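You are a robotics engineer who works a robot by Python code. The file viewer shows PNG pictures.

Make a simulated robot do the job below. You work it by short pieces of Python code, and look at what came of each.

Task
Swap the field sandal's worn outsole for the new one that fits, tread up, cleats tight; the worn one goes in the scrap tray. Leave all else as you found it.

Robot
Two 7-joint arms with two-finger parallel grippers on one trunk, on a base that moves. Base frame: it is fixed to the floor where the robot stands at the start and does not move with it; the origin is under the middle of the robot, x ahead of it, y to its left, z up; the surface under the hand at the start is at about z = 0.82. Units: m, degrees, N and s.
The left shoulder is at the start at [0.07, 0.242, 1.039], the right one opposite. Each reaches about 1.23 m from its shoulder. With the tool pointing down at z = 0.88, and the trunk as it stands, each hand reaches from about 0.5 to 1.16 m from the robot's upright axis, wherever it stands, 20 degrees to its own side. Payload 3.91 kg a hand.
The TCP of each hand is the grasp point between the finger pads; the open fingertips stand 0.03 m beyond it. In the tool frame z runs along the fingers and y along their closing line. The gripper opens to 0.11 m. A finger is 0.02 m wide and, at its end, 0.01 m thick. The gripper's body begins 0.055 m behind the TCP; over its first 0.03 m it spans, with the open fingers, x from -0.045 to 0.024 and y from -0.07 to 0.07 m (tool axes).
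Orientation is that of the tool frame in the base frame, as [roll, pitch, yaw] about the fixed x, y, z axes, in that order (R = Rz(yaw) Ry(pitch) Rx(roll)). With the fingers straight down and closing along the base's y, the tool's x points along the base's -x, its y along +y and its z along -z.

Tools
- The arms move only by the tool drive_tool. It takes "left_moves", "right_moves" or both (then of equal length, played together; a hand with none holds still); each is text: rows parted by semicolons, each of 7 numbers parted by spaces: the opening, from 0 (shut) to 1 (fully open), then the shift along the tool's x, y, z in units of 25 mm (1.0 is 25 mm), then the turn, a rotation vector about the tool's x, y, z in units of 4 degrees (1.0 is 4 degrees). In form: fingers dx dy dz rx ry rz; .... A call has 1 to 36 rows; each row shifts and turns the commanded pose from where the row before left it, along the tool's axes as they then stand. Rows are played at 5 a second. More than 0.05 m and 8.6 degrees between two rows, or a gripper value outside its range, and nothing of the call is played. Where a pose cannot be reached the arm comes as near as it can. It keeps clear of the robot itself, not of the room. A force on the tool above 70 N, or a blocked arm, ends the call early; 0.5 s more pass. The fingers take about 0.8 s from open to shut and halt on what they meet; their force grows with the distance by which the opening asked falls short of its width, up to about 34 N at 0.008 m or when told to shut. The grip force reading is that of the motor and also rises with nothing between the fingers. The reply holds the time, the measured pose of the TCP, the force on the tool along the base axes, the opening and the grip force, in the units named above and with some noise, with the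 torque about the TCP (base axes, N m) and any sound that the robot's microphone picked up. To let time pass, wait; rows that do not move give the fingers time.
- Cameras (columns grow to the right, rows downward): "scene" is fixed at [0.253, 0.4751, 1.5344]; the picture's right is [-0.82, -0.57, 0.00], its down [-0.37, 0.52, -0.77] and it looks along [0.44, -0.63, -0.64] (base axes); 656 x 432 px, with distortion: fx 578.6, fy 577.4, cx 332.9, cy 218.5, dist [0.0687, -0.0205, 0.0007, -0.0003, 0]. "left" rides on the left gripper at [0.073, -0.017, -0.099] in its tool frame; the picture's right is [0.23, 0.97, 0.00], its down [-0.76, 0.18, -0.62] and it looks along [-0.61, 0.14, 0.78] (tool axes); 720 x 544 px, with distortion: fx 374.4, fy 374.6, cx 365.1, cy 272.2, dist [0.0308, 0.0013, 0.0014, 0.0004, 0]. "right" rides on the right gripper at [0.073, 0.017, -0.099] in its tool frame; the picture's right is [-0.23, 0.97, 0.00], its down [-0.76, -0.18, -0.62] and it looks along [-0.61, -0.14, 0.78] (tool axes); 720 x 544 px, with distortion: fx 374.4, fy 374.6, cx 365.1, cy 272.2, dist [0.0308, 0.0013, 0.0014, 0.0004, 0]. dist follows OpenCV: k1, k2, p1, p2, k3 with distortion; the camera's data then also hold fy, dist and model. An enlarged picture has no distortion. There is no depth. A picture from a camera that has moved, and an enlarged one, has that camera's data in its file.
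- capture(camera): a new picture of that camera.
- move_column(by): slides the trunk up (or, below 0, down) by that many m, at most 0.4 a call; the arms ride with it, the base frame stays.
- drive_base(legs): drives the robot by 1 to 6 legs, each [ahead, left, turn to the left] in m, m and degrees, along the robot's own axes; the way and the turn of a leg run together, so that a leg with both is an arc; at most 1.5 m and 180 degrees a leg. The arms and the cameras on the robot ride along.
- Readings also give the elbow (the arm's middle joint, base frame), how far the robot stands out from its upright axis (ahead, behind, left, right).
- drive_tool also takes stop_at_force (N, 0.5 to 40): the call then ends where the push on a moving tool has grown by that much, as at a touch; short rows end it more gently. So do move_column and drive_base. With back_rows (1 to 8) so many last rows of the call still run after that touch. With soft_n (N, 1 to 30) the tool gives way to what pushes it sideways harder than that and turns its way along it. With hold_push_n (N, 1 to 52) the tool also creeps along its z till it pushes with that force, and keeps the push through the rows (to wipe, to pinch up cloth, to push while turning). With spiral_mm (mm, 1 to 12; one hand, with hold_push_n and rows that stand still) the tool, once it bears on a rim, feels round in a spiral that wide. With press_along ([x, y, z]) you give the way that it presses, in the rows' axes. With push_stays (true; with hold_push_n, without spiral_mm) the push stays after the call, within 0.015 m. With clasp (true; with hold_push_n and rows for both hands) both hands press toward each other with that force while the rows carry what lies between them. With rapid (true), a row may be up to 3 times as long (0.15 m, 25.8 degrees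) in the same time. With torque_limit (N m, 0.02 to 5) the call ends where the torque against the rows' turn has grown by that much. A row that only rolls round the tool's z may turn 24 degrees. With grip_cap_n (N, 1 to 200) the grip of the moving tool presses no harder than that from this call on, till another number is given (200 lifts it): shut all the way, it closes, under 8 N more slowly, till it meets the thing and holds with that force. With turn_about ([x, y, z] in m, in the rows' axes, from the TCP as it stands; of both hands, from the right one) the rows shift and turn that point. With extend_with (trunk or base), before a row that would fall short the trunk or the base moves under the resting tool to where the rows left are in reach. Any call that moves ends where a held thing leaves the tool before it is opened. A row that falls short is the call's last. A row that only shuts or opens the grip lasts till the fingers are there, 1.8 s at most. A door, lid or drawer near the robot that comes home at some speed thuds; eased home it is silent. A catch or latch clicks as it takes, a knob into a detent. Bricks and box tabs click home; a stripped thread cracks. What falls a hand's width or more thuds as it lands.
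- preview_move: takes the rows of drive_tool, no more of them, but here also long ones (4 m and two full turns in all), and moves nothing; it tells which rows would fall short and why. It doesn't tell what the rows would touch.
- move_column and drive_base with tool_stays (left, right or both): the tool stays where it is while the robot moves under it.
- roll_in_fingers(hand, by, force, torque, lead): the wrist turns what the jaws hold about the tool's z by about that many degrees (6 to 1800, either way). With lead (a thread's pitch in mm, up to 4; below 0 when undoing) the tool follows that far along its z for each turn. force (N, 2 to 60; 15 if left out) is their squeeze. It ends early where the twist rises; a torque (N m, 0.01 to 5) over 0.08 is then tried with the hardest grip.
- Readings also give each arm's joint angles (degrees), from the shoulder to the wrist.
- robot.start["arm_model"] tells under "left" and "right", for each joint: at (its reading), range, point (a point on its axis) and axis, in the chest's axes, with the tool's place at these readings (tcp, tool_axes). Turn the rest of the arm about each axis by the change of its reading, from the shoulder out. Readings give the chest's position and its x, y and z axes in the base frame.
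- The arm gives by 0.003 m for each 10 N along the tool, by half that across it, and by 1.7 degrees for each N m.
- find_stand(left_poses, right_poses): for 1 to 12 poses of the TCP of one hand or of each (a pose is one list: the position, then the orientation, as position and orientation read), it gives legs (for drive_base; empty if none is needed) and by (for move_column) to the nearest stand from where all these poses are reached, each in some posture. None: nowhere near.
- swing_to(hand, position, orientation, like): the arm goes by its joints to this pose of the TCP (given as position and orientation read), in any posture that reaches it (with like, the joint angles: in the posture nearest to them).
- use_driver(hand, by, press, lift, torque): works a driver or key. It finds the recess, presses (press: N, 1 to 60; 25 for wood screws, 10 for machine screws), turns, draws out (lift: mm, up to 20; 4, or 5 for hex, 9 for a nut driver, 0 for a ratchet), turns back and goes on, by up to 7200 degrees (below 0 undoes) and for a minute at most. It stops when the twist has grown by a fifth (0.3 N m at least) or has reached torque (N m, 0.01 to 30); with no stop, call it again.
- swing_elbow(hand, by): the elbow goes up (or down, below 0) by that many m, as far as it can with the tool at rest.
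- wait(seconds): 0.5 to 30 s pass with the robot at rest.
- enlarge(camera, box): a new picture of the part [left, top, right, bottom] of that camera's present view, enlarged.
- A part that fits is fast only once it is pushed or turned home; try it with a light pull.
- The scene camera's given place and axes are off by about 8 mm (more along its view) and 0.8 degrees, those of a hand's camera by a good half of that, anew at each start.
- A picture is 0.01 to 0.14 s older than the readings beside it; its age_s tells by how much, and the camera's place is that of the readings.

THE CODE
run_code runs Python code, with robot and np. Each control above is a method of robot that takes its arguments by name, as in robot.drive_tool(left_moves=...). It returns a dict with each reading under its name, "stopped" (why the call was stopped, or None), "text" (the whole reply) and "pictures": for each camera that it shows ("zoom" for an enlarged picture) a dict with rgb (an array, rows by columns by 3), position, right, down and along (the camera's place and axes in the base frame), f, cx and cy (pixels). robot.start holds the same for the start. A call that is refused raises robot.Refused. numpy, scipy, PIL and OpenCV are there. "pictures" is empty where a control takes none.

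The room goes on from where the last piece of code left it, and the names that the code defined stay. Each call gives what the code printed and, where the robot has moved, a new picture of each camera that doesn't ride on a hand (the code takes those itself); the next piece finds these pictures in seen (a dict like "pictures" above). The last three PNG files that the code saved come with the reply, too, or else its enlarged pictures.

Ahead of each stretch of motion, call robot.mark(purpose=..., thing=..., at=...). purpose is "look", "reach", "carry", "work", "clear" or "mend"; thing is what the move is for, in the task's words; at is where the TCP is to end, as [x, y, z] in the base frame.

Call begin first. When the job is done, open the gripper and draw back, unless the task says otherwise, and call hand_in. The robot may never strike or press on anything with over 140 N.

Request:
begin()

```text
The code runs in /workdir/runs/start0.
time_s: 0.0
left_position: [0.4891, 0.2367, 1.0388]
left_orientation: [179.9, -0.1, -179.9]
left_force: [0.3, 0.3, -0.2]
left_moment: [-0.02, 0.01, 0.0]
left_gripper_width: 0.1099
left_grasp_force: 0.1
left_joint angles: [85.8, 58.2, -56.5, 136.9, 110.8, -111.6, 82.0]
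left_elbow: [0.3819, 0.6864, 1.0362]
right_position: [0.7215, -0.3355, 1.1317]
right_orientation: [180.0, -0.1, -180.0]
right_force: [-0.1, 0.8, 0.4]
right_moment: [-0.02, 0.01, -0.01]
right_gripper_width: 0.11
right_grasp_force: 0.0
right_joint angles: [99.1, 54.7, -69.8, 102.6, -78.2, 115.3, -128.5]
right_elbow: [0.4081, -0.6641, 1.1058]
trunk travel left (down, up): [-0.484, 0.456]
robot x, y, heading: [0.0028, -0.0011, -0.1]
stands out: [0.788, 0.27, 0.775, 0.757]
chest position: [0.0093, -0.0005, 1.0395]
chest axes: [[1.0, 0.0, -0.0084], [0.0, 1.0, 0.0002], [0.0084, -0.0002, 1.0]]
at 0 s; pictures: scene
```

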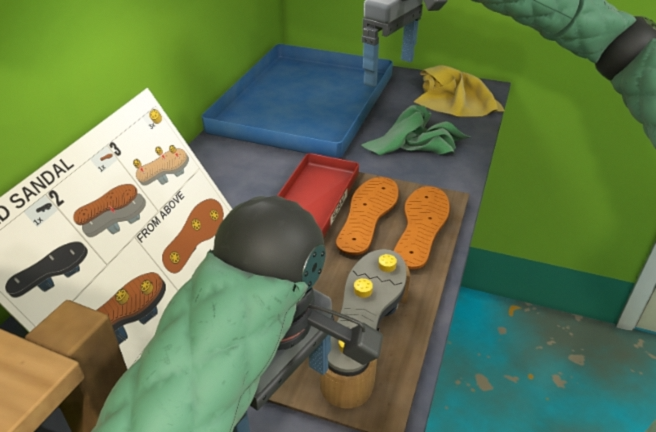

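```python
from PIL import Image
import cv2
print(robot.start.keys())
def save(p,name):
    Image.fromarray(p['rgb']).save(name)
for c in ['left','right']:
    r=robot.capture(camera=c); p=r['pictures'][c]; save(p,c+'.png'); print({k:v for k,v in p.items() if k!='rgb'})
r=robot.enlarge(camera='scene',box=[0,80,240,370]); save(r['pictures']['zoom'],'z.png')
print(r['text'])
print(robot.start['arm_model'])
```

```text
dict_keys(['stopped', 'text', 'time_s', 'left_position', 'left_orientation', 'left_force', 'left_moment', 'left_gripper_width', 'left_grasp_force', 'left_joint angles', 'left_elbow', 'right_position', 'right_orientation', 'right_force', 'right_moment', 'right_gripper_width', 'right_grasp_force', 'right_joint angles', 'right_elbow', 'trunk travel left (down, up)', 'robot x, y, heading', 'stands out', 'chest position', 'chest axes', 'pictures', 'arm_model'])
{'position': array([0.4159, 0.2194, 1.1386]), 'right': array([-2.288e-01,  9.734e-01,  4.000e-04]), 'down': array([0.761 , 0.1786, 0.6236]), 'along': array([ 0.607 ,  0.143 , -0.7818]), 'f': 374.4, 'cx': 365.1, 'cy': 272.2, 'fy': 374.6, 'dist': array([0.0308, 0.0013, 0.0014, 0.0004, 0.    ]), 'model': 'radial', 'age_s': 0.028}
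{'position': array([ 0.6484, -0.3195,  1.2306]), 'right': array([ 2.269e-01,  9.739e-01, -6.000e-04]), 'down': array([ 0.7623, -0.1772,  0.6225]), 'along': array([ 0.6061, -0.1417, -0.7826]), 'f': 374.4, 'cx': 365.1, 'cy': 272.2, 'fy': 374.6, 'dist': array([0.0308, 0.0013, 0.0014, 0.0004, 0.    ]), 'model': 'radial', 'age_s': 0.034}
1.51 times; it has an f, cx and cy of its own
{'left': {'at': [85.76, 58.21, -56.52, 136.91, 110.8, -111.6, 82.03], 'range': [[-66.0, 170.0], [-23.0, 147.0], [-147.0, 147.0], [2.0, 144.0], [-164.0, 164.0], [-115.0, 115.0], [-172.0, 172.0]], 'point': [[0.0613, 0.1561, 0.0012], [0.0613, 0.2427, 0.0012], [0.1466, 0.3806, -0.0044], [0.3732, 0.6861, 0.0011], [0.4265, 0.5486, 0.073], [0.4686, 0.236, 0.1985], [0.4695, 0.2361, 0.1435]], 'axis': [[0.0, -1.0, 0.0002], [0.0655, 0.0002, 0.9979], [-0.5257, -0.8499, 0.0347], [0.4132, -0.2909, -0.8629], [-0.124, 0.9208, -0.3697], [-0.9901, -0.1395, -0.0156], [-0.0157, -0.0005, 0.9999]], 'slides': [False, False, False, False, False, False, False], 'tcp': [0.4716, 0.2361, 0.0085], 'tool_axes': [[-0.9999, -0.0009, -0.0157], [-0.0009, 1.0, 0.0004], [0.0157, 0.0005, -0.9999]]}, 'right': {'at': [99.14, 54.69, -69.81, 102.6, -78.2, 115.3, -128.55], 'range': [[-66.0, 170.0], [-23.0, 147.0], [-147.0, 147.0], [2.0, 144.0], [-164.0, 164.0], [-115.0, 115.0], [-172.0, 172.0]], 'point': [[0.0613, -0.1556, 0.0013], [0.0613, -0.2423, 0.0013], [0.1537, -0.3747, 0.017], [0.3954, -0.6634, 0.071], [0.5105, -0.5756, 0.1479], [0.6994, -0.3354, 0.2958], [0.7003, -0.3355, 0.2408]], 'axis': [[0.0, -1.0, 0.0002], [0.1671, -0.0002, -0.9859], [0.5698, -0.816, 0.0967], [-0.4345, -0.1993, 0.8784], [0.5564, 0.7075, 0.4358], [-0.7821, 0.623, -0.0127], [0.0158, -0.0006, -0.9999]], 'slides': [False, False, False, False, False, False, False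], 'tcp': [0.7024, -0.3356, 0.1058], 'tool_axes': [[-0.9999, -0.0002, -0.0158], [-0.0002, 1.0, -0.0006], [0.0158, -0.0006, -0.9999]]}}
at 0 s; pictures: left.png, right.png, z.png
```

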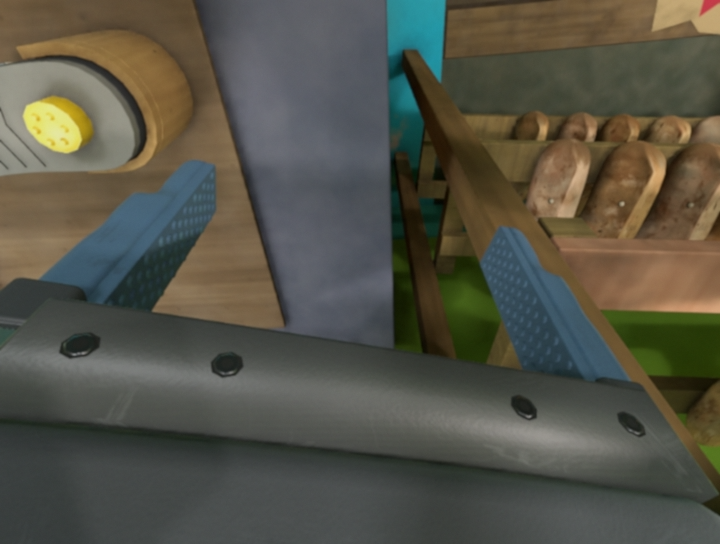

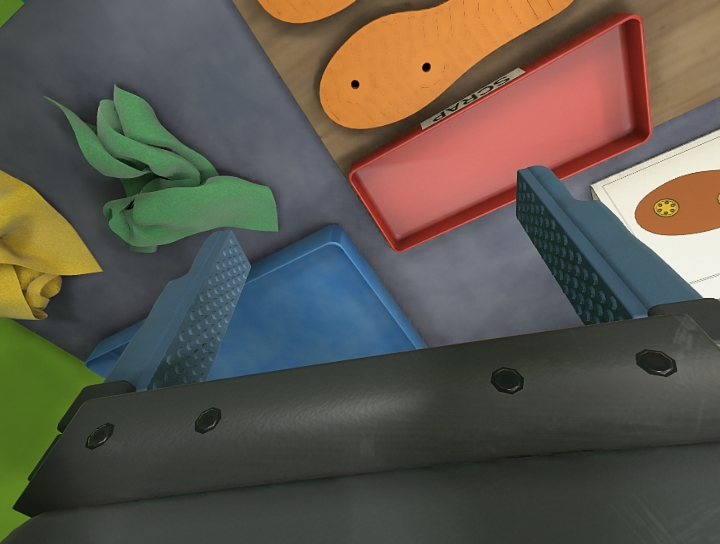

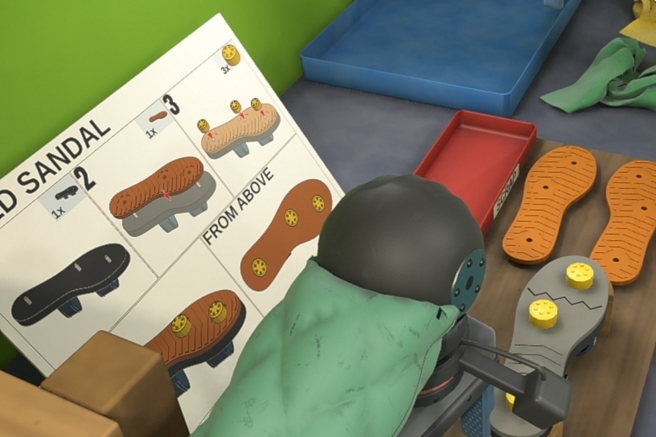

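```python
def zoom(cam,box,name):
    r=robot.enlarge(camera=cam,box=box); p=r['pictures']['zoom']; save(p,name); return p
z1=zoom('scene',[60,85,240,285],'z1.png')
z2=zoom('scene',[320,165,470,275],'z2.png')
z3=zoom('scene',[290,235,450,415],'z3.png')
for z in (z1,z2,z3): print({k:(v if k!='rgb' else v.shape) for k,v in z.items()})
S0=robot.start['pictures']['scene']; print({k:v for k,v in S0.items() if k!='rgb'})
```

```text
{'position': array([0.253 , 0.4751, 1.5344]), 'right': array([-0.8192, -0.5735,  0.    ]), 'down': array([-0.3664,  0.5234, -0.7692]), 'along': array([ 0.4412, -0.6302, -0.6389]), 'f': 1267.7, 'cx': 719.7, 'cy': 291.7, 'age_s': 0.067, 'rgb': (437, 656, 3)}
{'position': array([0.253 , 0.4751, 1.5344]), 'right': array([-0.8192, -0.5735,  0.    ]), 'down': array([-0.3664,  0.5234, -0.7692]), 'along': array([ 0.4412, -0.6302, -0.6389]), 'f': 2295.5, 'cx': 82.4, 'cy': 212.6, 'age_s': 0.067, 'rgb': (437, 656, 3)}
{'position': array([0.253 , 0.4751, 1.5344]), 'right': array([-0.8192, -0.5735,  0.    ]), 'down': array([-0.3664,  0.5234, -0.7692]), 'along': array([ 0.4412, -0.6302, -0.6389]), 'f': 1415.5, 'cx': 237.5, 'cy': -40.5, 'age_s': 0.067, 'rgb': (437, 656, 3)}
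{'position': array([0.253 , 0.4751, 1.5344]), 'right': array([-0.8192, -0.5735,  0.    ]), 'down': array([-0.3664,  0.5234, -0.7692]), 'along': array([ 0.4412, -0.6302, -0.6389]), 'f': 578.6, 'cx': 332.9, 'cy': 218.5, 'fy': 577.4, 'dist': array([ 0.0687, -0.0205,  0.0007, -0.0003,  0.    ]), 'model': 'radial', 'age_s': 0.067}
at 0 s; pictures: z1.png, z2.png, z3.png
```

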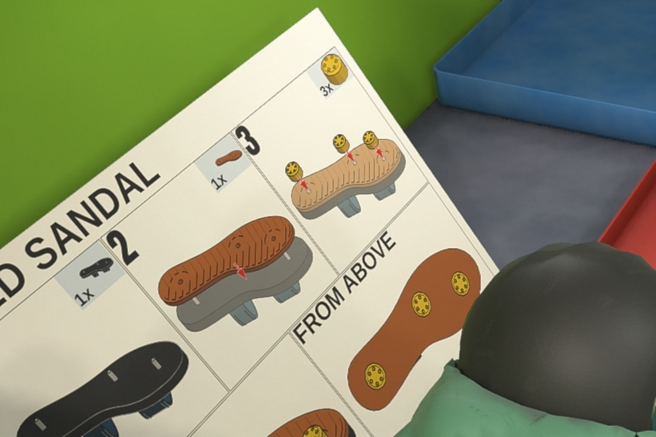

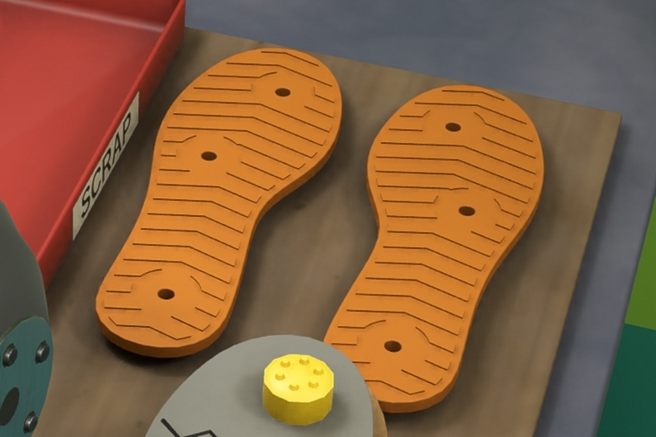

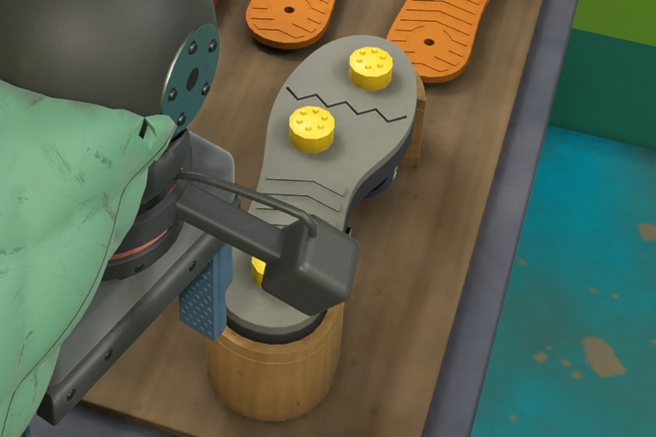

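```python
from scipy.spatial.transform import Rotation as Rot
def ray(p,u,v):
    if 'dist' in p:
        K=np.array([[p['f'],0,p['cx']],[0,p.get('fy',p['f']),p['cy']],[0,0,1]])
        x,y=cv2.undistortPoints(np.array([[[u,v]]],float),K,np.array(p['dist'],float))[0,0]
    else:
        x=(u-p['cx'])/p['f']; y=(v-p['cy'])/p['f']
    d=np.array(p['along'])+x*np.array(p['right'])+y*np.array(p['down'])
    return np.array(p['position'],float),d/np.linalg.norm(d)
def onz(p,u,v,z):
    o,d=ray(p,u,v); return o+d*(z-o[2])/d[2]
def tri(obs):
    A=np.zeros((3,3));b=np.zeros(3);rs=[ray(*o) for o in obs]
    for o,d in rs:
        M=np.eye(3)-np.outer(d,d);A+=M;b+=M@o
    X=np.linalg.solve(A,b)
    return X,[float(np.linalg.norm((np.eye(3)-np.outer(d,d))@(X-o))) for o,d in rs]
def proj(p,X):
    X=np.atleast_2d(X)-p['position']; x=X@p['right']/(X@p['along']); y=X@p['down']/(X@p['along'])
    if 'dist' in p:
        k1,k2,p1,p2,k3=p['dist']; r2=x*x+y*y; s=1+k1*r2+k2*r2*r2+k3*r2**3
        x,y=x*s+2*p1*x*y+p2*(r2+2*x*x), y*s+p1*(r2+2*y*y)+2*p2*x*y
    return np.c_[p['cx']+p['f']*x,p['cy']+p.get('fy',p['f'])*y]
np.set_printoptions(precision=4,suppress=True)
L0=robot.capture(camera='left')['pictures']['left']; R0=robot.capture(camera='right')['pictures']['right']
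zl=zoom('left',[0,10,240,190],'z1.png')
zr=zoom('right',[290,0,670,260],'z2.png')
zs=zoom('scene',[250,130,490,290],'z3.png')
for z in (zl,zr,zs): print({k:(v if k!='rgb' else v.shape) for k,v in z.items()})
```

```text
{'position': array([0.4159, 0.2194, 1.1386]), 'right': array([-0.2288,  0.9734,  0.0004]), 'down': array([0.761 , 0.1786, 0.6236]), 'along': array([ 0.607 ,  0.143 , -0.7818]), 'f': 1150.2, 'cx': 1094.4, 'cy': 793.1, 'age_s': 0.028, 'rgb': (546, 720, 3)}
{'position': array([ 0.6484, -0.3195,  1.2306]), 'right': array([ 0.2269,  0.9739, -0.0006]), 'down': array([ 0.7623, -0.1772,  0.6225]), 'along': array([ 0.6061, -0.1417, -0.7826]), 'f': 721.5, 'cx': 144.4, 'cy': 522.1, 'age_s': 0.034, 'rgb': (546, 720, 3)}
{'position': array([0.253 , 0.4751, 1.5344]), 'right': array([-0.8192, -0.5735,  0.    ]), 'down': array([-0.3664,  0.5234, -0.7692]), 'along': array([ 0.4412, -0.6302, -0.6389]), 'f': 1580.8, 'cx': 227.3, 'cy': 241.9, 'age_s': 0.067, 'rgb': (437, 656, 3)}
at 0 s; pictures: z1.png, z2.png, z3.png
```

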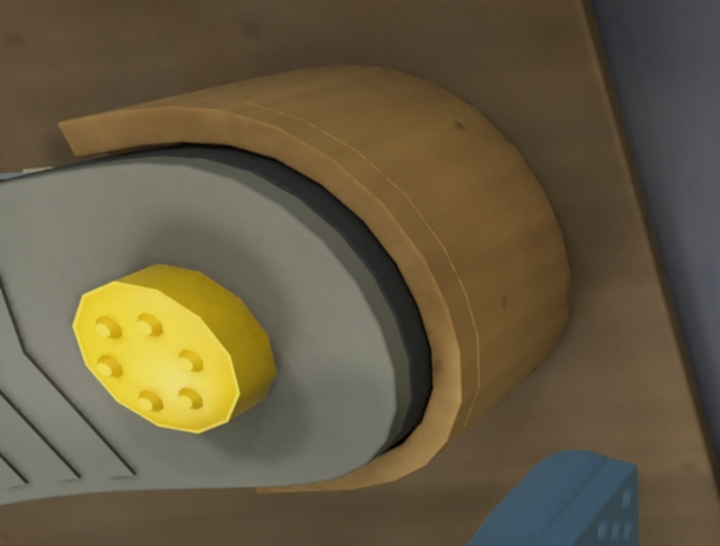

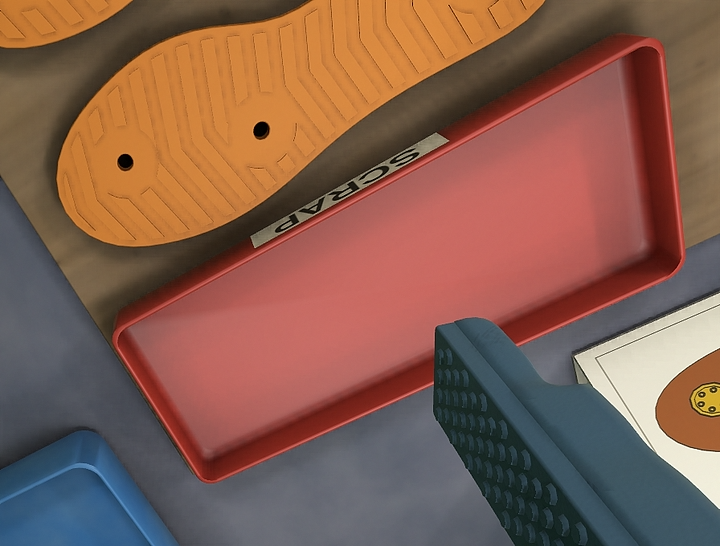

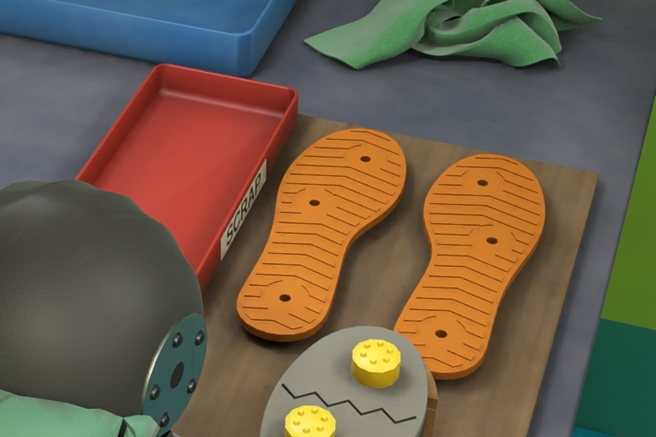

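```python
print(tri([(zs,365,159),(zr,125,162)]))
print(tri([(zs,315,203),(zr,261,129)]))
print(tri([(zs,296,92),(zr,115,338)]))
print(tri([(zs,161,66),(zr,208,482)]))
for z in (0.82,0.83,0.84):
    print(z,'A',onz(z2,283,92,z),onz(z2,208.5,156,z),onz(z2,166,294,z))
    print(z,'B',onz(z2,453.5,127,z),onz(z2,467,211,z),onz(z2,393,346,z))
    print('board',onz(z2,621,114,z),onz(S0,408,432,z),onz(S0,271,400,z),onz(L0,284,326,z),onz(L0,195,0,z))
for z in (0.88,0.89,0.9,0.91,0.92):
    print(z,onz(z3,371,62,z),onz(z3,311.5,122,z),onz(zl,156,357,z), proj(z3,onz(zl,156,357,z)))
```

```text
(array([ 0.7188, -0.3519,  0.8333]), [0.009906173438857845, 0.009906173438857946])
(array([ 0.719 , -0.2837,  0.8364]), [0.009751648728916497, 0.00975164872891671])
(array([ 0.7982, -0.3771,  0.8513]), [0.011817882381017886, 0.011817882381017986])
(array([ 0.899 , -0.3419,  0.8593]), [0.011997812762645403, 0.01199781276264541])
0.82 A [ 0.7172 -0.3698  0.82  ] [ 0.72   -0.3023  0.82  ] [ 0.6802 -0.2032  0.82  ]
0.82 B [ 0.6305 -0.3941  0.82  ] [ 0.5934 -0.3381  0.82  ] [ 0.576  -0.2328  0.82  ]
board [ 0.5652 -0.4532  0.82  ] [0.4097 0.0774 0.82  ] [0.5895 0.145  0.82  ] [0.768  0.2002 0.82  ] [0.459  0.1108 0.82  ]
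0.83 A [ 0.7107 -0.358   0.83  ] [ 0.7134 -0.2914  0.83  ] [ 0.6742 -0.1937  0.83  ]
0.83 B [ 0.6252 -0.3819  0.83  ] [ 0.5887 -0.3267  0.83  ] [ 0.5715 -0.2229  0.83  ]
board [ 0.5608 -0.4402  0.83  ] [0.4075 0.0829 0.83  ] [0.5847 0.1496 0.83  ] [0.757  0.2008 0.83  ] [0.4577 0.1142 0.83  ]
0.84 A [ 0.7042 -0.3461  0.84  ] [ 0.7069 -0.2805  0.84  ] [ 0.6683 -0.1842  0.84  ]
0.84 B [ 0.6199 -0.3698  0.84  ] [ 0.5839 -0.3153  0.84  ] [ 0.5669 -0.213   0.84  ]
board [ 0.5564 -0.4272  0.84  ] [0.4053 0.0885 0.84  ] [0.58   0.1542 0.84  ] [0.7459 0.2014 0.84  ] [0.4563 0.1176 0.84  ]
0.88 [ 0.5709 -0.1339  0.88  ] [ 0.5736 -0.0649  0.88  ] [0.5441 0.0369 0.88  ] [[259.5352 247.3931]]
0.89 [ 0.566  -0.1246  0.89  ] [ 0.5687 -0.0567  0.89  ] [0.5392 0.0439 0.89  ] [[259.916  248.2115]]
0.9 [ 0.5612 -0.1153  0.9   ] [ 0.5638 -0.0484  0.9   ] [0.5342 0.051  0.9   ] [[260.3092 249.0566]]
0.91 [ 0.5563 -0.106   0.91  ] [ 0.5589 -0.0402  0.91  ] [0.5293 0.0581 0.91  ] [[260.7155 249.9299]]
0.92 [ 0.5514 -0.0967  0.92  ] [ 0.554  -0.0319  0.92  ] [0.5243 0.0651 0.92  ] [[261.1355 250.8327]]
at 0 s; pictures: none, as the robot has not moved
```

```python
print('post feet',onz(L0,410,52,0),onz(L0,402,157,0))
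for z in (1.0,1.1,1.2,1.25,1.3): print(z,onz(S0,66,301,z),onz(S0,107,315,z),onz(S0,78,362,z),onz(S0,0,333,z))
print('table edge',onz(L0,388,0,0.82),onz(L0,392,340,0.82),onz(S0,428,432,0.82),onz(S0,511,82,0.82))
def Rof(o): return Rot.from_euler('xyz',o,degrees=True)
def down(yaw): return Rot.from_euler('xyz',[180,0,yaw],degrees=True)
AM=robot.start['arm_model']
def fk(hand,q,st):
    m=AM[hand]; R=np.eye(3); t=np.zeros(3); pts=[]
    for i in range(7):
        a=np.array(m['axis'][i]);p=np.array(m['point'][i]); pts.append(R@p+t)
        Ri=Rot.from_rotvec(a/np.linalg.norm(a)*np.radians(q[i]-m['at'][i])).as_matrix()
        t=R@(p-Ri@p)+t; R=R@Ri
    C=np.array(st['chest axes']).T; c=np.array(st['chest position'])
    return C@(R@m['tcp']+t)+c, C@R@np.array(m['tool_axes']).T, [C@p+c for p in pts]
st=robot.start
print(fk('left',st['left_joint angles'],st))
for hand in ('left','right'):
  for yaw in (90,135,180,225,270):
    ps=[[0.533,0.053,z,180,0,yaw] for z in (0.92,0.99)]+[[0.56,-0.115,z,180,0,yaw] for z in (0.92,0.99)]
    r=robot.find_stand(**{hand+'_poses':ps}); print(hand,yaw,r['text'])
zoom('left',[110,130,270,260],'z1.png');zoom('left',[450,200,610,330],'z2.png');zoom('scene',[0,260,260,432],'z3.png');
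```

```text
post feet [0.5515 0.3729 0.    ] [0.8265 0.4345 0.    ]
1.0 [0.798  0.2634 1.    ] [0.7392 0.25   1.    ] [0.7097 0.3111 1.    ] [0.8167 0.3353 1.    ]
1.1 [0.696 0.303 1.1  ] [0.6482 0.2921 1.1   ] [0.6243 0.3418 1.1   ] [0.7112 0.3615 1.1   ]
1.2 [0.5941 0.3426 1.2   ] [0.5572 0.3342 1.2   ] [0.5388 0.3725 1.2   ] [0.6058 0.3876 1.2   ]
1.25 [0.5431 0.3624 1.25  ] [0.5117 0.3553 1.25  ] [0.4961 0.3878 1.25  ] [0.553  0.4007 1.25  ]
1.3 [0.4921 0.3822 1.3   ] [0.4663 0.3764 1.3   ] [0.4533 0.4032 1.3   ] [0.5003 0.4138 1.3   ]
table edge [0.4282 0.2384 0.82  ] [0.7626 0.3361 0.82  ] [0.3881 0.062  0.82  ] [ 0.6847 -0.9701  0.82  ]
(array([0.481 , 0.2355, 1.0445]), array([[-1.    , -0.0004,  0.0082],
       [-0.0004,  1.    ,  0.0004],
       [-0.0082,  0.0003, -1.    ]]), [array([0.0706, 0.1556, 1.0402]), array([0.0706, 0.2422, 1.0402]), array([0.1559, 0.3801, 1.034 ]), array([0.3826, 0.6855, 1.0378]), array([0.4364, 0.5481, 1.1093]), array([0.4795, 0.2355, 1.2345]), array([0.4799, 0.2356, 1.1795])])
left 90 legs: []
by: 0.0
left 135 legs: []
by: 0.0
left 180 legs: []
by: 0.0
left 225 legs: []
by: 0.0
left 270 legs: []
by: 0.0
right 90 legs: []
by: 0.0
right 135 legs: []
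by: 0.0
right 180 legs: []
by: 0.0
right 225 legs: []
by: 0.0
right 270 legs: []
by: 0.0
at 0 s; pictures: scene, z1.png, z2.png, z3.png
```

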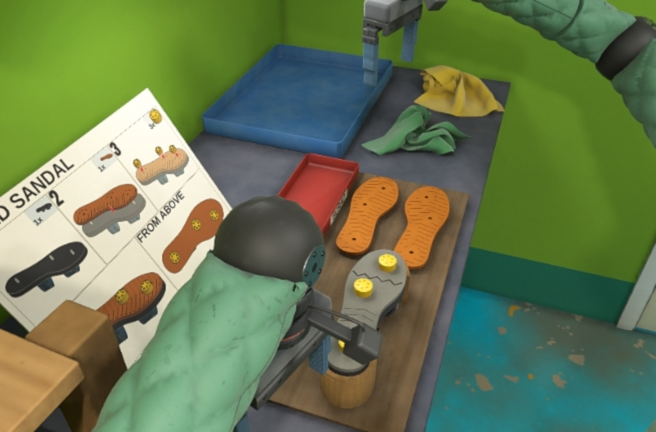

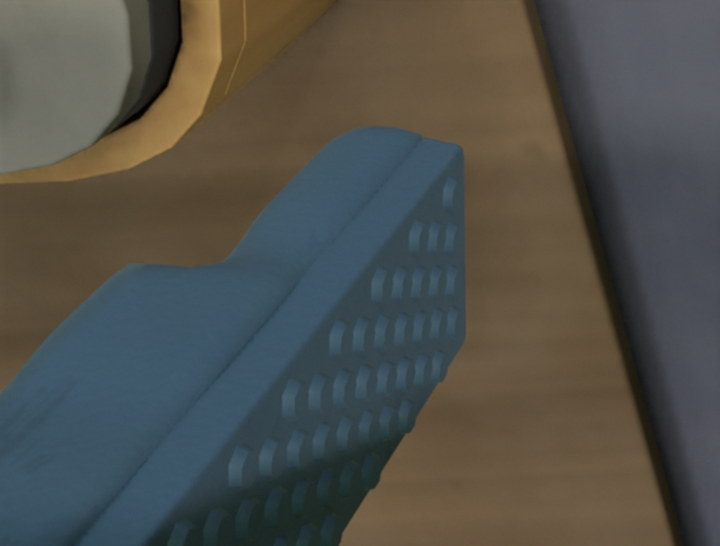

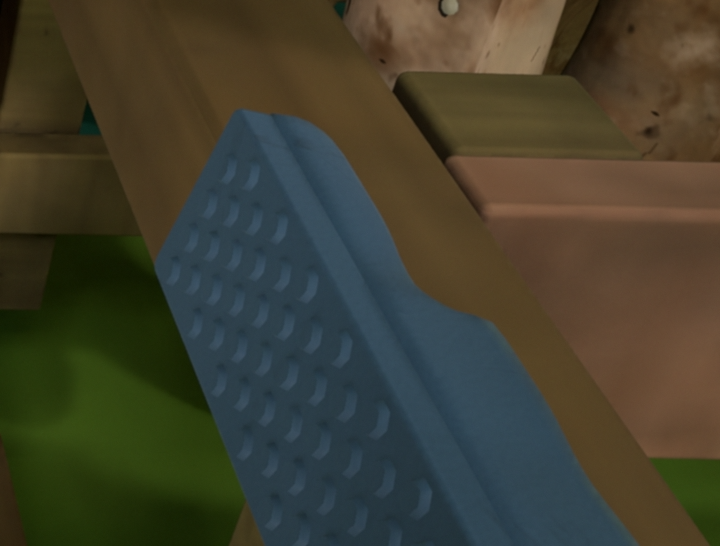

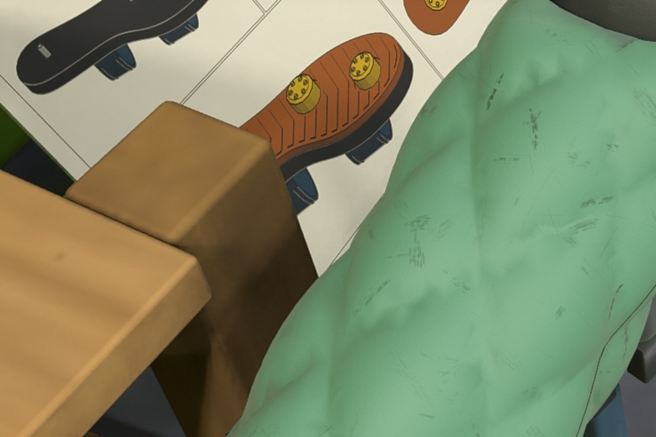

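```python
def rows_from(p0,R0_,poses,grips):
    out=[];p=np.array(p0,float);R=R0_
    for (pn,Rn),g in zip(poses,grips):
        d=R.inv().apply(np.array(pn)-p)/0.025; w=np.degrees((R.inv()*Rn).as_rotvec())/4
        out.append('%.4f %.4f %.4f %.4f %.4f %.4f %.4f'%(g,*d,*w)); p=np.array(pn,float);R=Rn
    return out
def pv(hand,wps,g=0.5):
    rows=rows_from(st[hand+'_position'],Rof(st[hand+'_orientation']),[(w[:3],down(w[3])) for w in wps],[g]*len(wps))
    r=robot.preview_move(**{hand+'_moves':'; '.join(rows)}); print(r['text']); return r
r=pv('right',[[0.56,-0.115,1.0,180],[0.56,-0.115,0.92,180],[0.56,-0.115,0.92,120],[0.56,-0.115,0.92,60],[0.56,-0.115,0.92,0],[0.56,-0.115,0.92,120],[0.56,-0.115,0.92,240]])
print(r.keys())
r=pv('right',[[0.56,-0.115,1.0,180],[0.533,0.053,0.97,180]]+[[0.533,0.053,0.92,y] for y in (180,210,240,270,200,150,120,90,60,30,0,-30,-60)])
```

```text
every row is in reach
dict_keys(['stopped', 'text', 'every row is in reach', 'pictures'])
every row is in reach
at 0 s; pictures: scene
```

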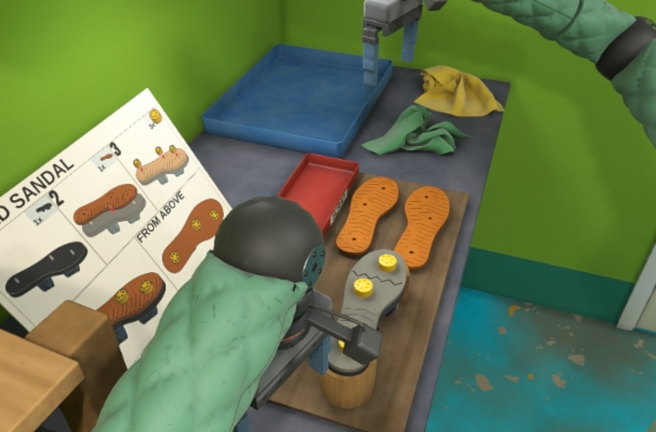

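```python
def tool2w(st,hand,P):
    return np.array(st[hand+'_position'])+Rof(st[hand+'_orientation']).apply(P)
P=np.array([[.01,-.055,.03],[-.01,-.055,.03],[.01,.055,.03],[-.01,.055,.03]])
print(proj(R0,tool2w(st,'right',P))); print(proj(L0,tool2w(st,'left',P)))
f1=zoom('right',[170,210,290,300],'z1.png');f2=zoom('right',[480,150,600,240],'z2.png')
print(proj(f1,tool2w(st,'right',P)),proj(f2,tool2w(st,'right',P)))
r=robot.capture(camera='right'); print(r.keys(), r['text'])
```

```text
[[227.0838 222.8823]
 [248.2088 262.0913]
 [512.9567 161.9508]
 [512.1411 210.6303]]
[[221.8334 161.4208]
 [222.2662 209.7406]
 [505.3941 222.1707]
 [484.1462 261.2065]]
[[ 340.6824   78.9335]
 [ 467.4419  315.8495]
 [2065.6704 -287.4645]
 [2062.151     5.3494]] [[-1534.6975   441.3312]
 [-1407.2572   679.5195]
 [  199.554     72.9656]
 [  196.0157   367.3519]]
dict_keys(['stopped', 'text', 'taken', 'pictures']) taken
at 0 s; pictures: z1.png, z2.png
```

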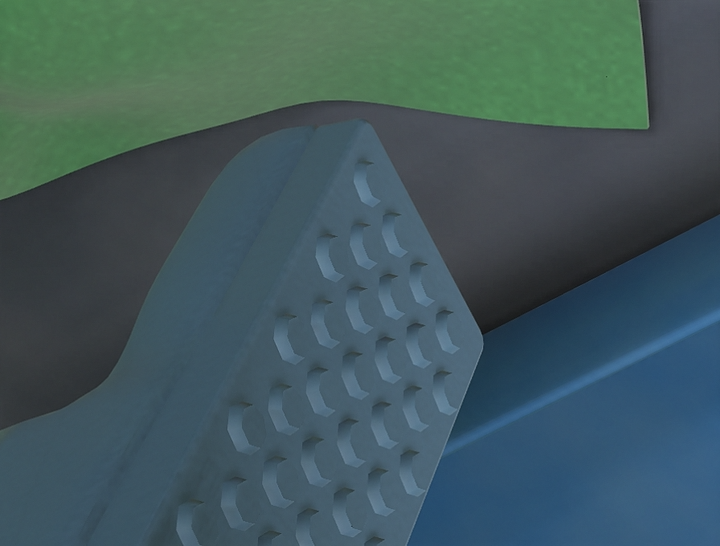

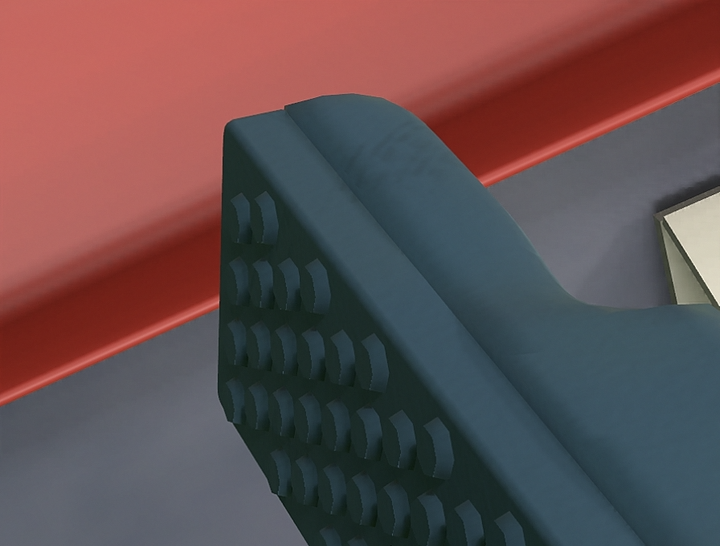

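```python
import time
def snap(cam='right',n=3):
    base=robot.capture(camera=cam)['pictures'][cam]; H,W=base['rgb'].shape[:2]
    F=base['f']*n; cx=base['cx']*n; cy=base['cy']*n
    K=np.array([[base['f'],0,base['cx']],[0,base['fy'],base['cy']],[0,0,1]]);K2=np.array([[F,0,cx],[0,F,cy],[0,0,1]])
    m1,m2=cv2.initUndistortRectifyMap(K,np.array(base['dist']),None,K2,(W*n,H*n),cv2.CV_32FC1)
    big=cv2.remap(base['rgb'],m1,m2,cv2.INTER_CUBIC)
    for i in range(n):
        for j in range(n if cam=='scene' else int(np.ceil(n*2/3))):
            z=robot.enlarge(camera=cam,box=[int(i*W/n),int(j*H/n),int((i+1)*W/n),int((j+1)*H/n)])['pictures']['zoom']
            s=F/z['f']; M=np.array([[s,0,cx-s*z['cx']],[0,s,cy-s*z['cy']]])
            w=cv2.warpAffine(z['rgb'],M,(W*n,H*n),flags=cv2.INTER_LINEAR)
            mk=cv2.warpAffine(np.full(z['rgb'].shape[:2],255,np.uint8),M,(W*n,H*n))==255
            big[mk]=w[mk]
    p={k:np.array(base[k]) for k in ('position','right','down','along')}; p.update(f=F,cx=cx,cy=cy,rgb=big,st=dict(st),base=base); return p
def show(r,hand='right'):
    print('t',r.get('time_s'),'stopped',r['stopped'],'|',*[f"{k}={r.get(hand+'_'+k)}" for k in ('position','orientation','force','moment','gripper_width','grasp_force','joint angles','elbow')])
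    known=('time_s','left_','right_','trunk travel','robot x','stands out','chest ')
    for l in r['text'].split('\n'):
        if not l.startswith(known): print('  >',l)
def upd(r):
    global st
    st={k:v for k,v in r.items() if k!='pictures'}; show(r); return r
grip=1.0
def plan(wps,g=None,v=0.18,w=36,rad=0.03,gspan=(0,1),start=None):
    # wps: [x,y,z,yaw or Rotation]; one flowing path with rounded corners and eased ends
    p0,Ra=start if start else (np.array(st['right_position']),Rof(st['right_orientation']))
    Ps=[p0]+[np.array(x[:3],float) for x in wps]; Rs=[Ra]+[x[3] if isinstance(x[3],Rot) else down(x[3]) for x in wps]
    T=[max(np.linalg.norm(Ps[i+1]-Ps[i])/v,np.degrees((Rs[i].inv()*Rs[i+1]).magnitude())/w,1e-3) for i in range(len(wps))]
    C=np.r_[0,np.cumsum(T)]
    def lin(s):
        i=min(max(np.searchsorted(C,s,side='right')-1,0),len(T)-1); a=(s-C[i])/T[i]
        return Ps[i]+a*(Ps[i+1]-Ps[i]),Rs[i]*Rot.from_rotvec(a*(Rs[i].inv()*Rs[i+1]).as_rotvec())
    def at(s):
        for i in range(1,len(T)):
            h=min(rad/v,T[i-1]/2,T[i]/2)
            if abs(s-C[i])<h:
                a=(s-C[i]+h)/(2*h); (pa,ra),(pb,rb)=lin(C[i]-h),lin(C[i]+h)
                return (1-a)**2*pa+2*a*(1-a)*Ps[i]+a*a*pb, Rs[i]*Rot.from_rotvec((1-a)**2*(Rs[i].inv()*ra).as_rotvec()+a*a*(Rs[i].inv()*rb).as_rotvec())
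        return lin(s)
    n=max(2,int(np.ceil(C[-1]*5))+2)
    vel=np.minimum(1,np.minimum(np.arange(n)+1,n-np.arange(n))/3.0); s=np.cumsum(vel)/vel.sum()
    poses=[at(x*C[-1]) for x in s]
    g1=grip if g is None else g
    gs=[grip+(g1-grip)*float(np.clip((x-gspan[0])/(gspan[1]-gspan[0]),0,1)) for x in s]
    return rows_from(p0,Ra,poses,gs),g1
def move(wps,g=None,v=0.18,w=36,rad=0.03,gspan=(0,1),start=None,tail=(),**kw):
    global grip
    rows,g1=plan(wps,g,v,w,rad,gspan,start); rows+=list(tail)
    for i in range(0,len(rows),36):
        r=robot.drive_tool(right_moves='; '.join(rows[i:i+36]),**kw)
        if r['stopped']: break
    grip=float(rows[-1].split()[0]); return upd(r)
t0=time.time(); V={}; V[0]=snap(); SC0=snap('scene'); LC0=snap('left'); print(time.time()-t0)
robot.mark(purpose='reach',thing='toe cleat',at=[0.558,-0.12,1.03])
move([[0.558,-0.12,1.03,160]],g=0.6)
V[1]=snap(); save(V[1],'a.png')
```

```text
18.59531879425049
t 3.6 stopped None | position=[0.5566, -0.121, 1.0309] orientation=[-179.7, 0.1, 159.8] force=[0.8, -0.9, -1.2] moment=[-0.03, 0.0, -0.01] gripper_width=0.0649 grasp_force=0.1 joint angles=[106.9, 46.3, -85.0, 127.8, -70.5, 96.4, -76.8] elbow=[0.4547, -0.6074, 1.1597]
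  > right joints allow a turn about the tool's z of: [280.0, -100.0]
at 4 s; pictures: scene
```

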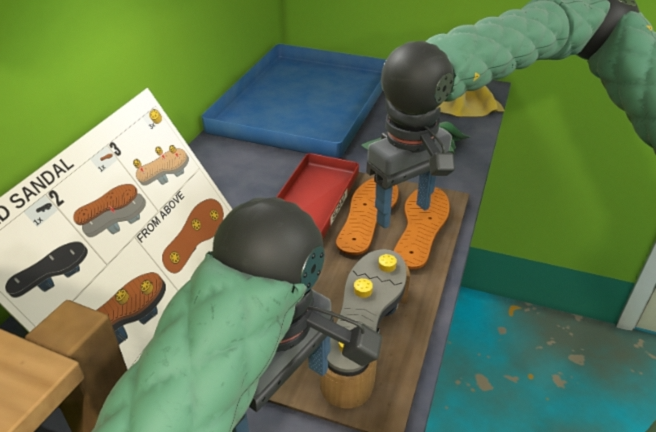

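View /workdir/runs/start0/a.png

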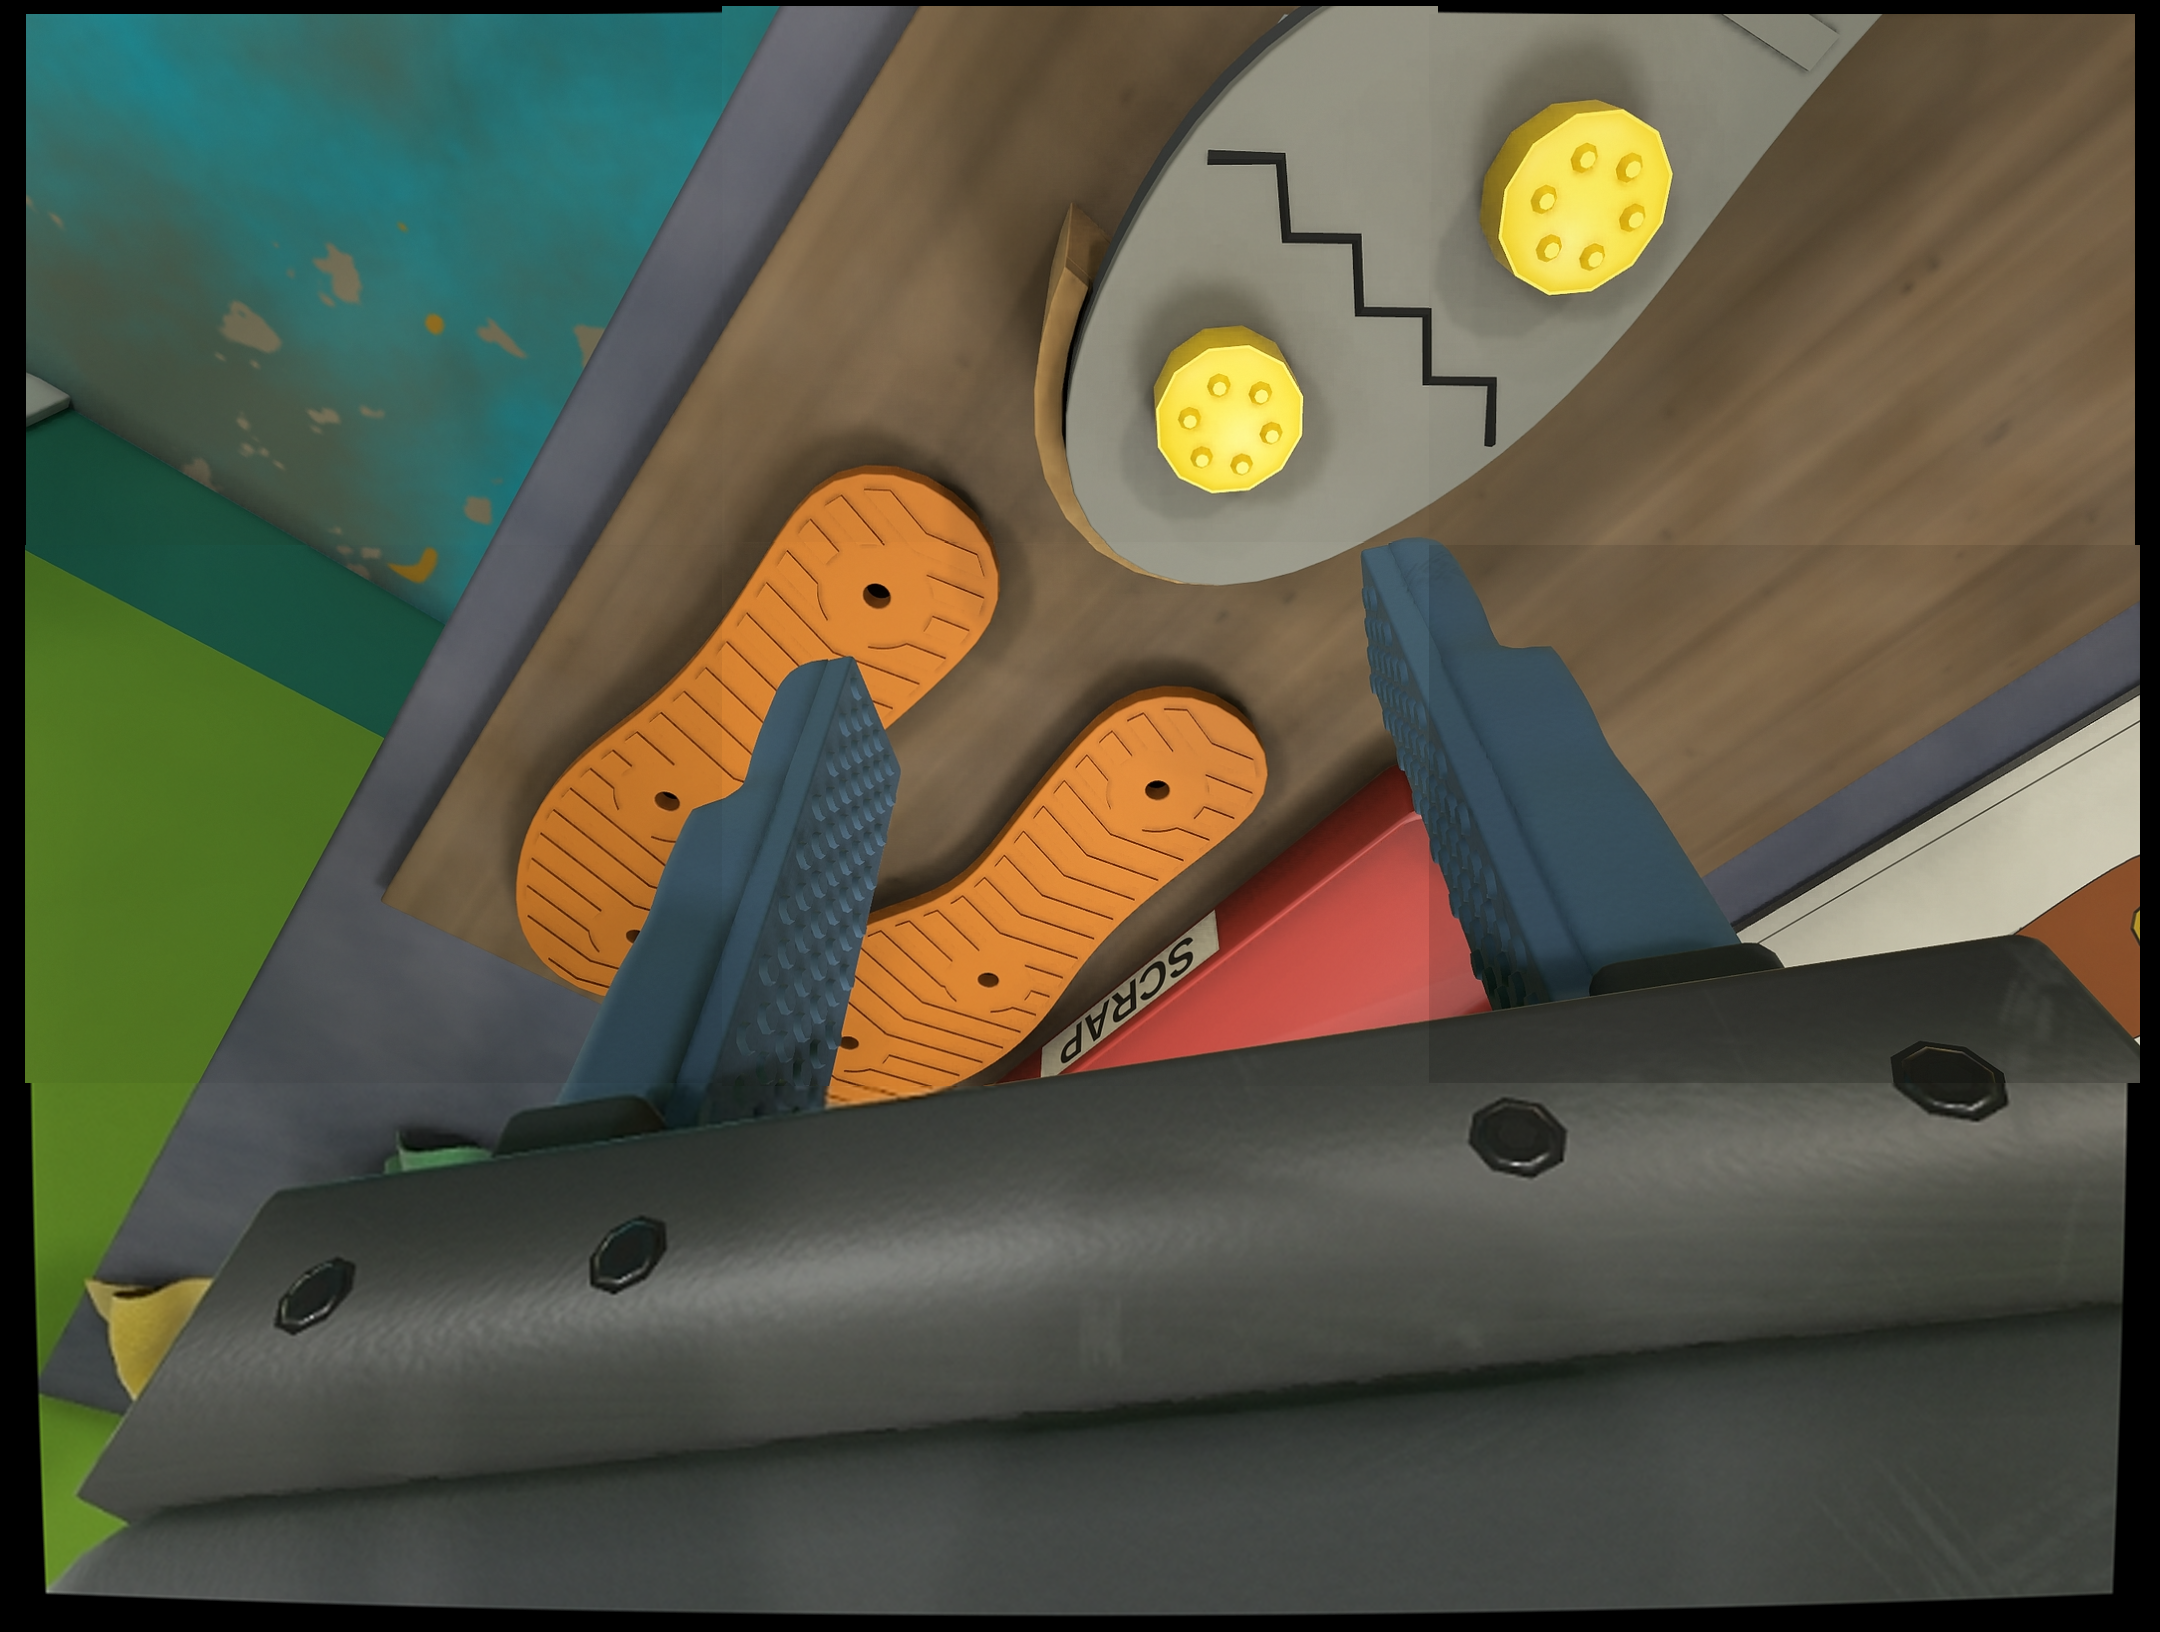

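```python
Image.fromarray(V[0]['rgb'][:850,600:]).save('a.png')
```

```text
at 4 s; pictures: a.png
```

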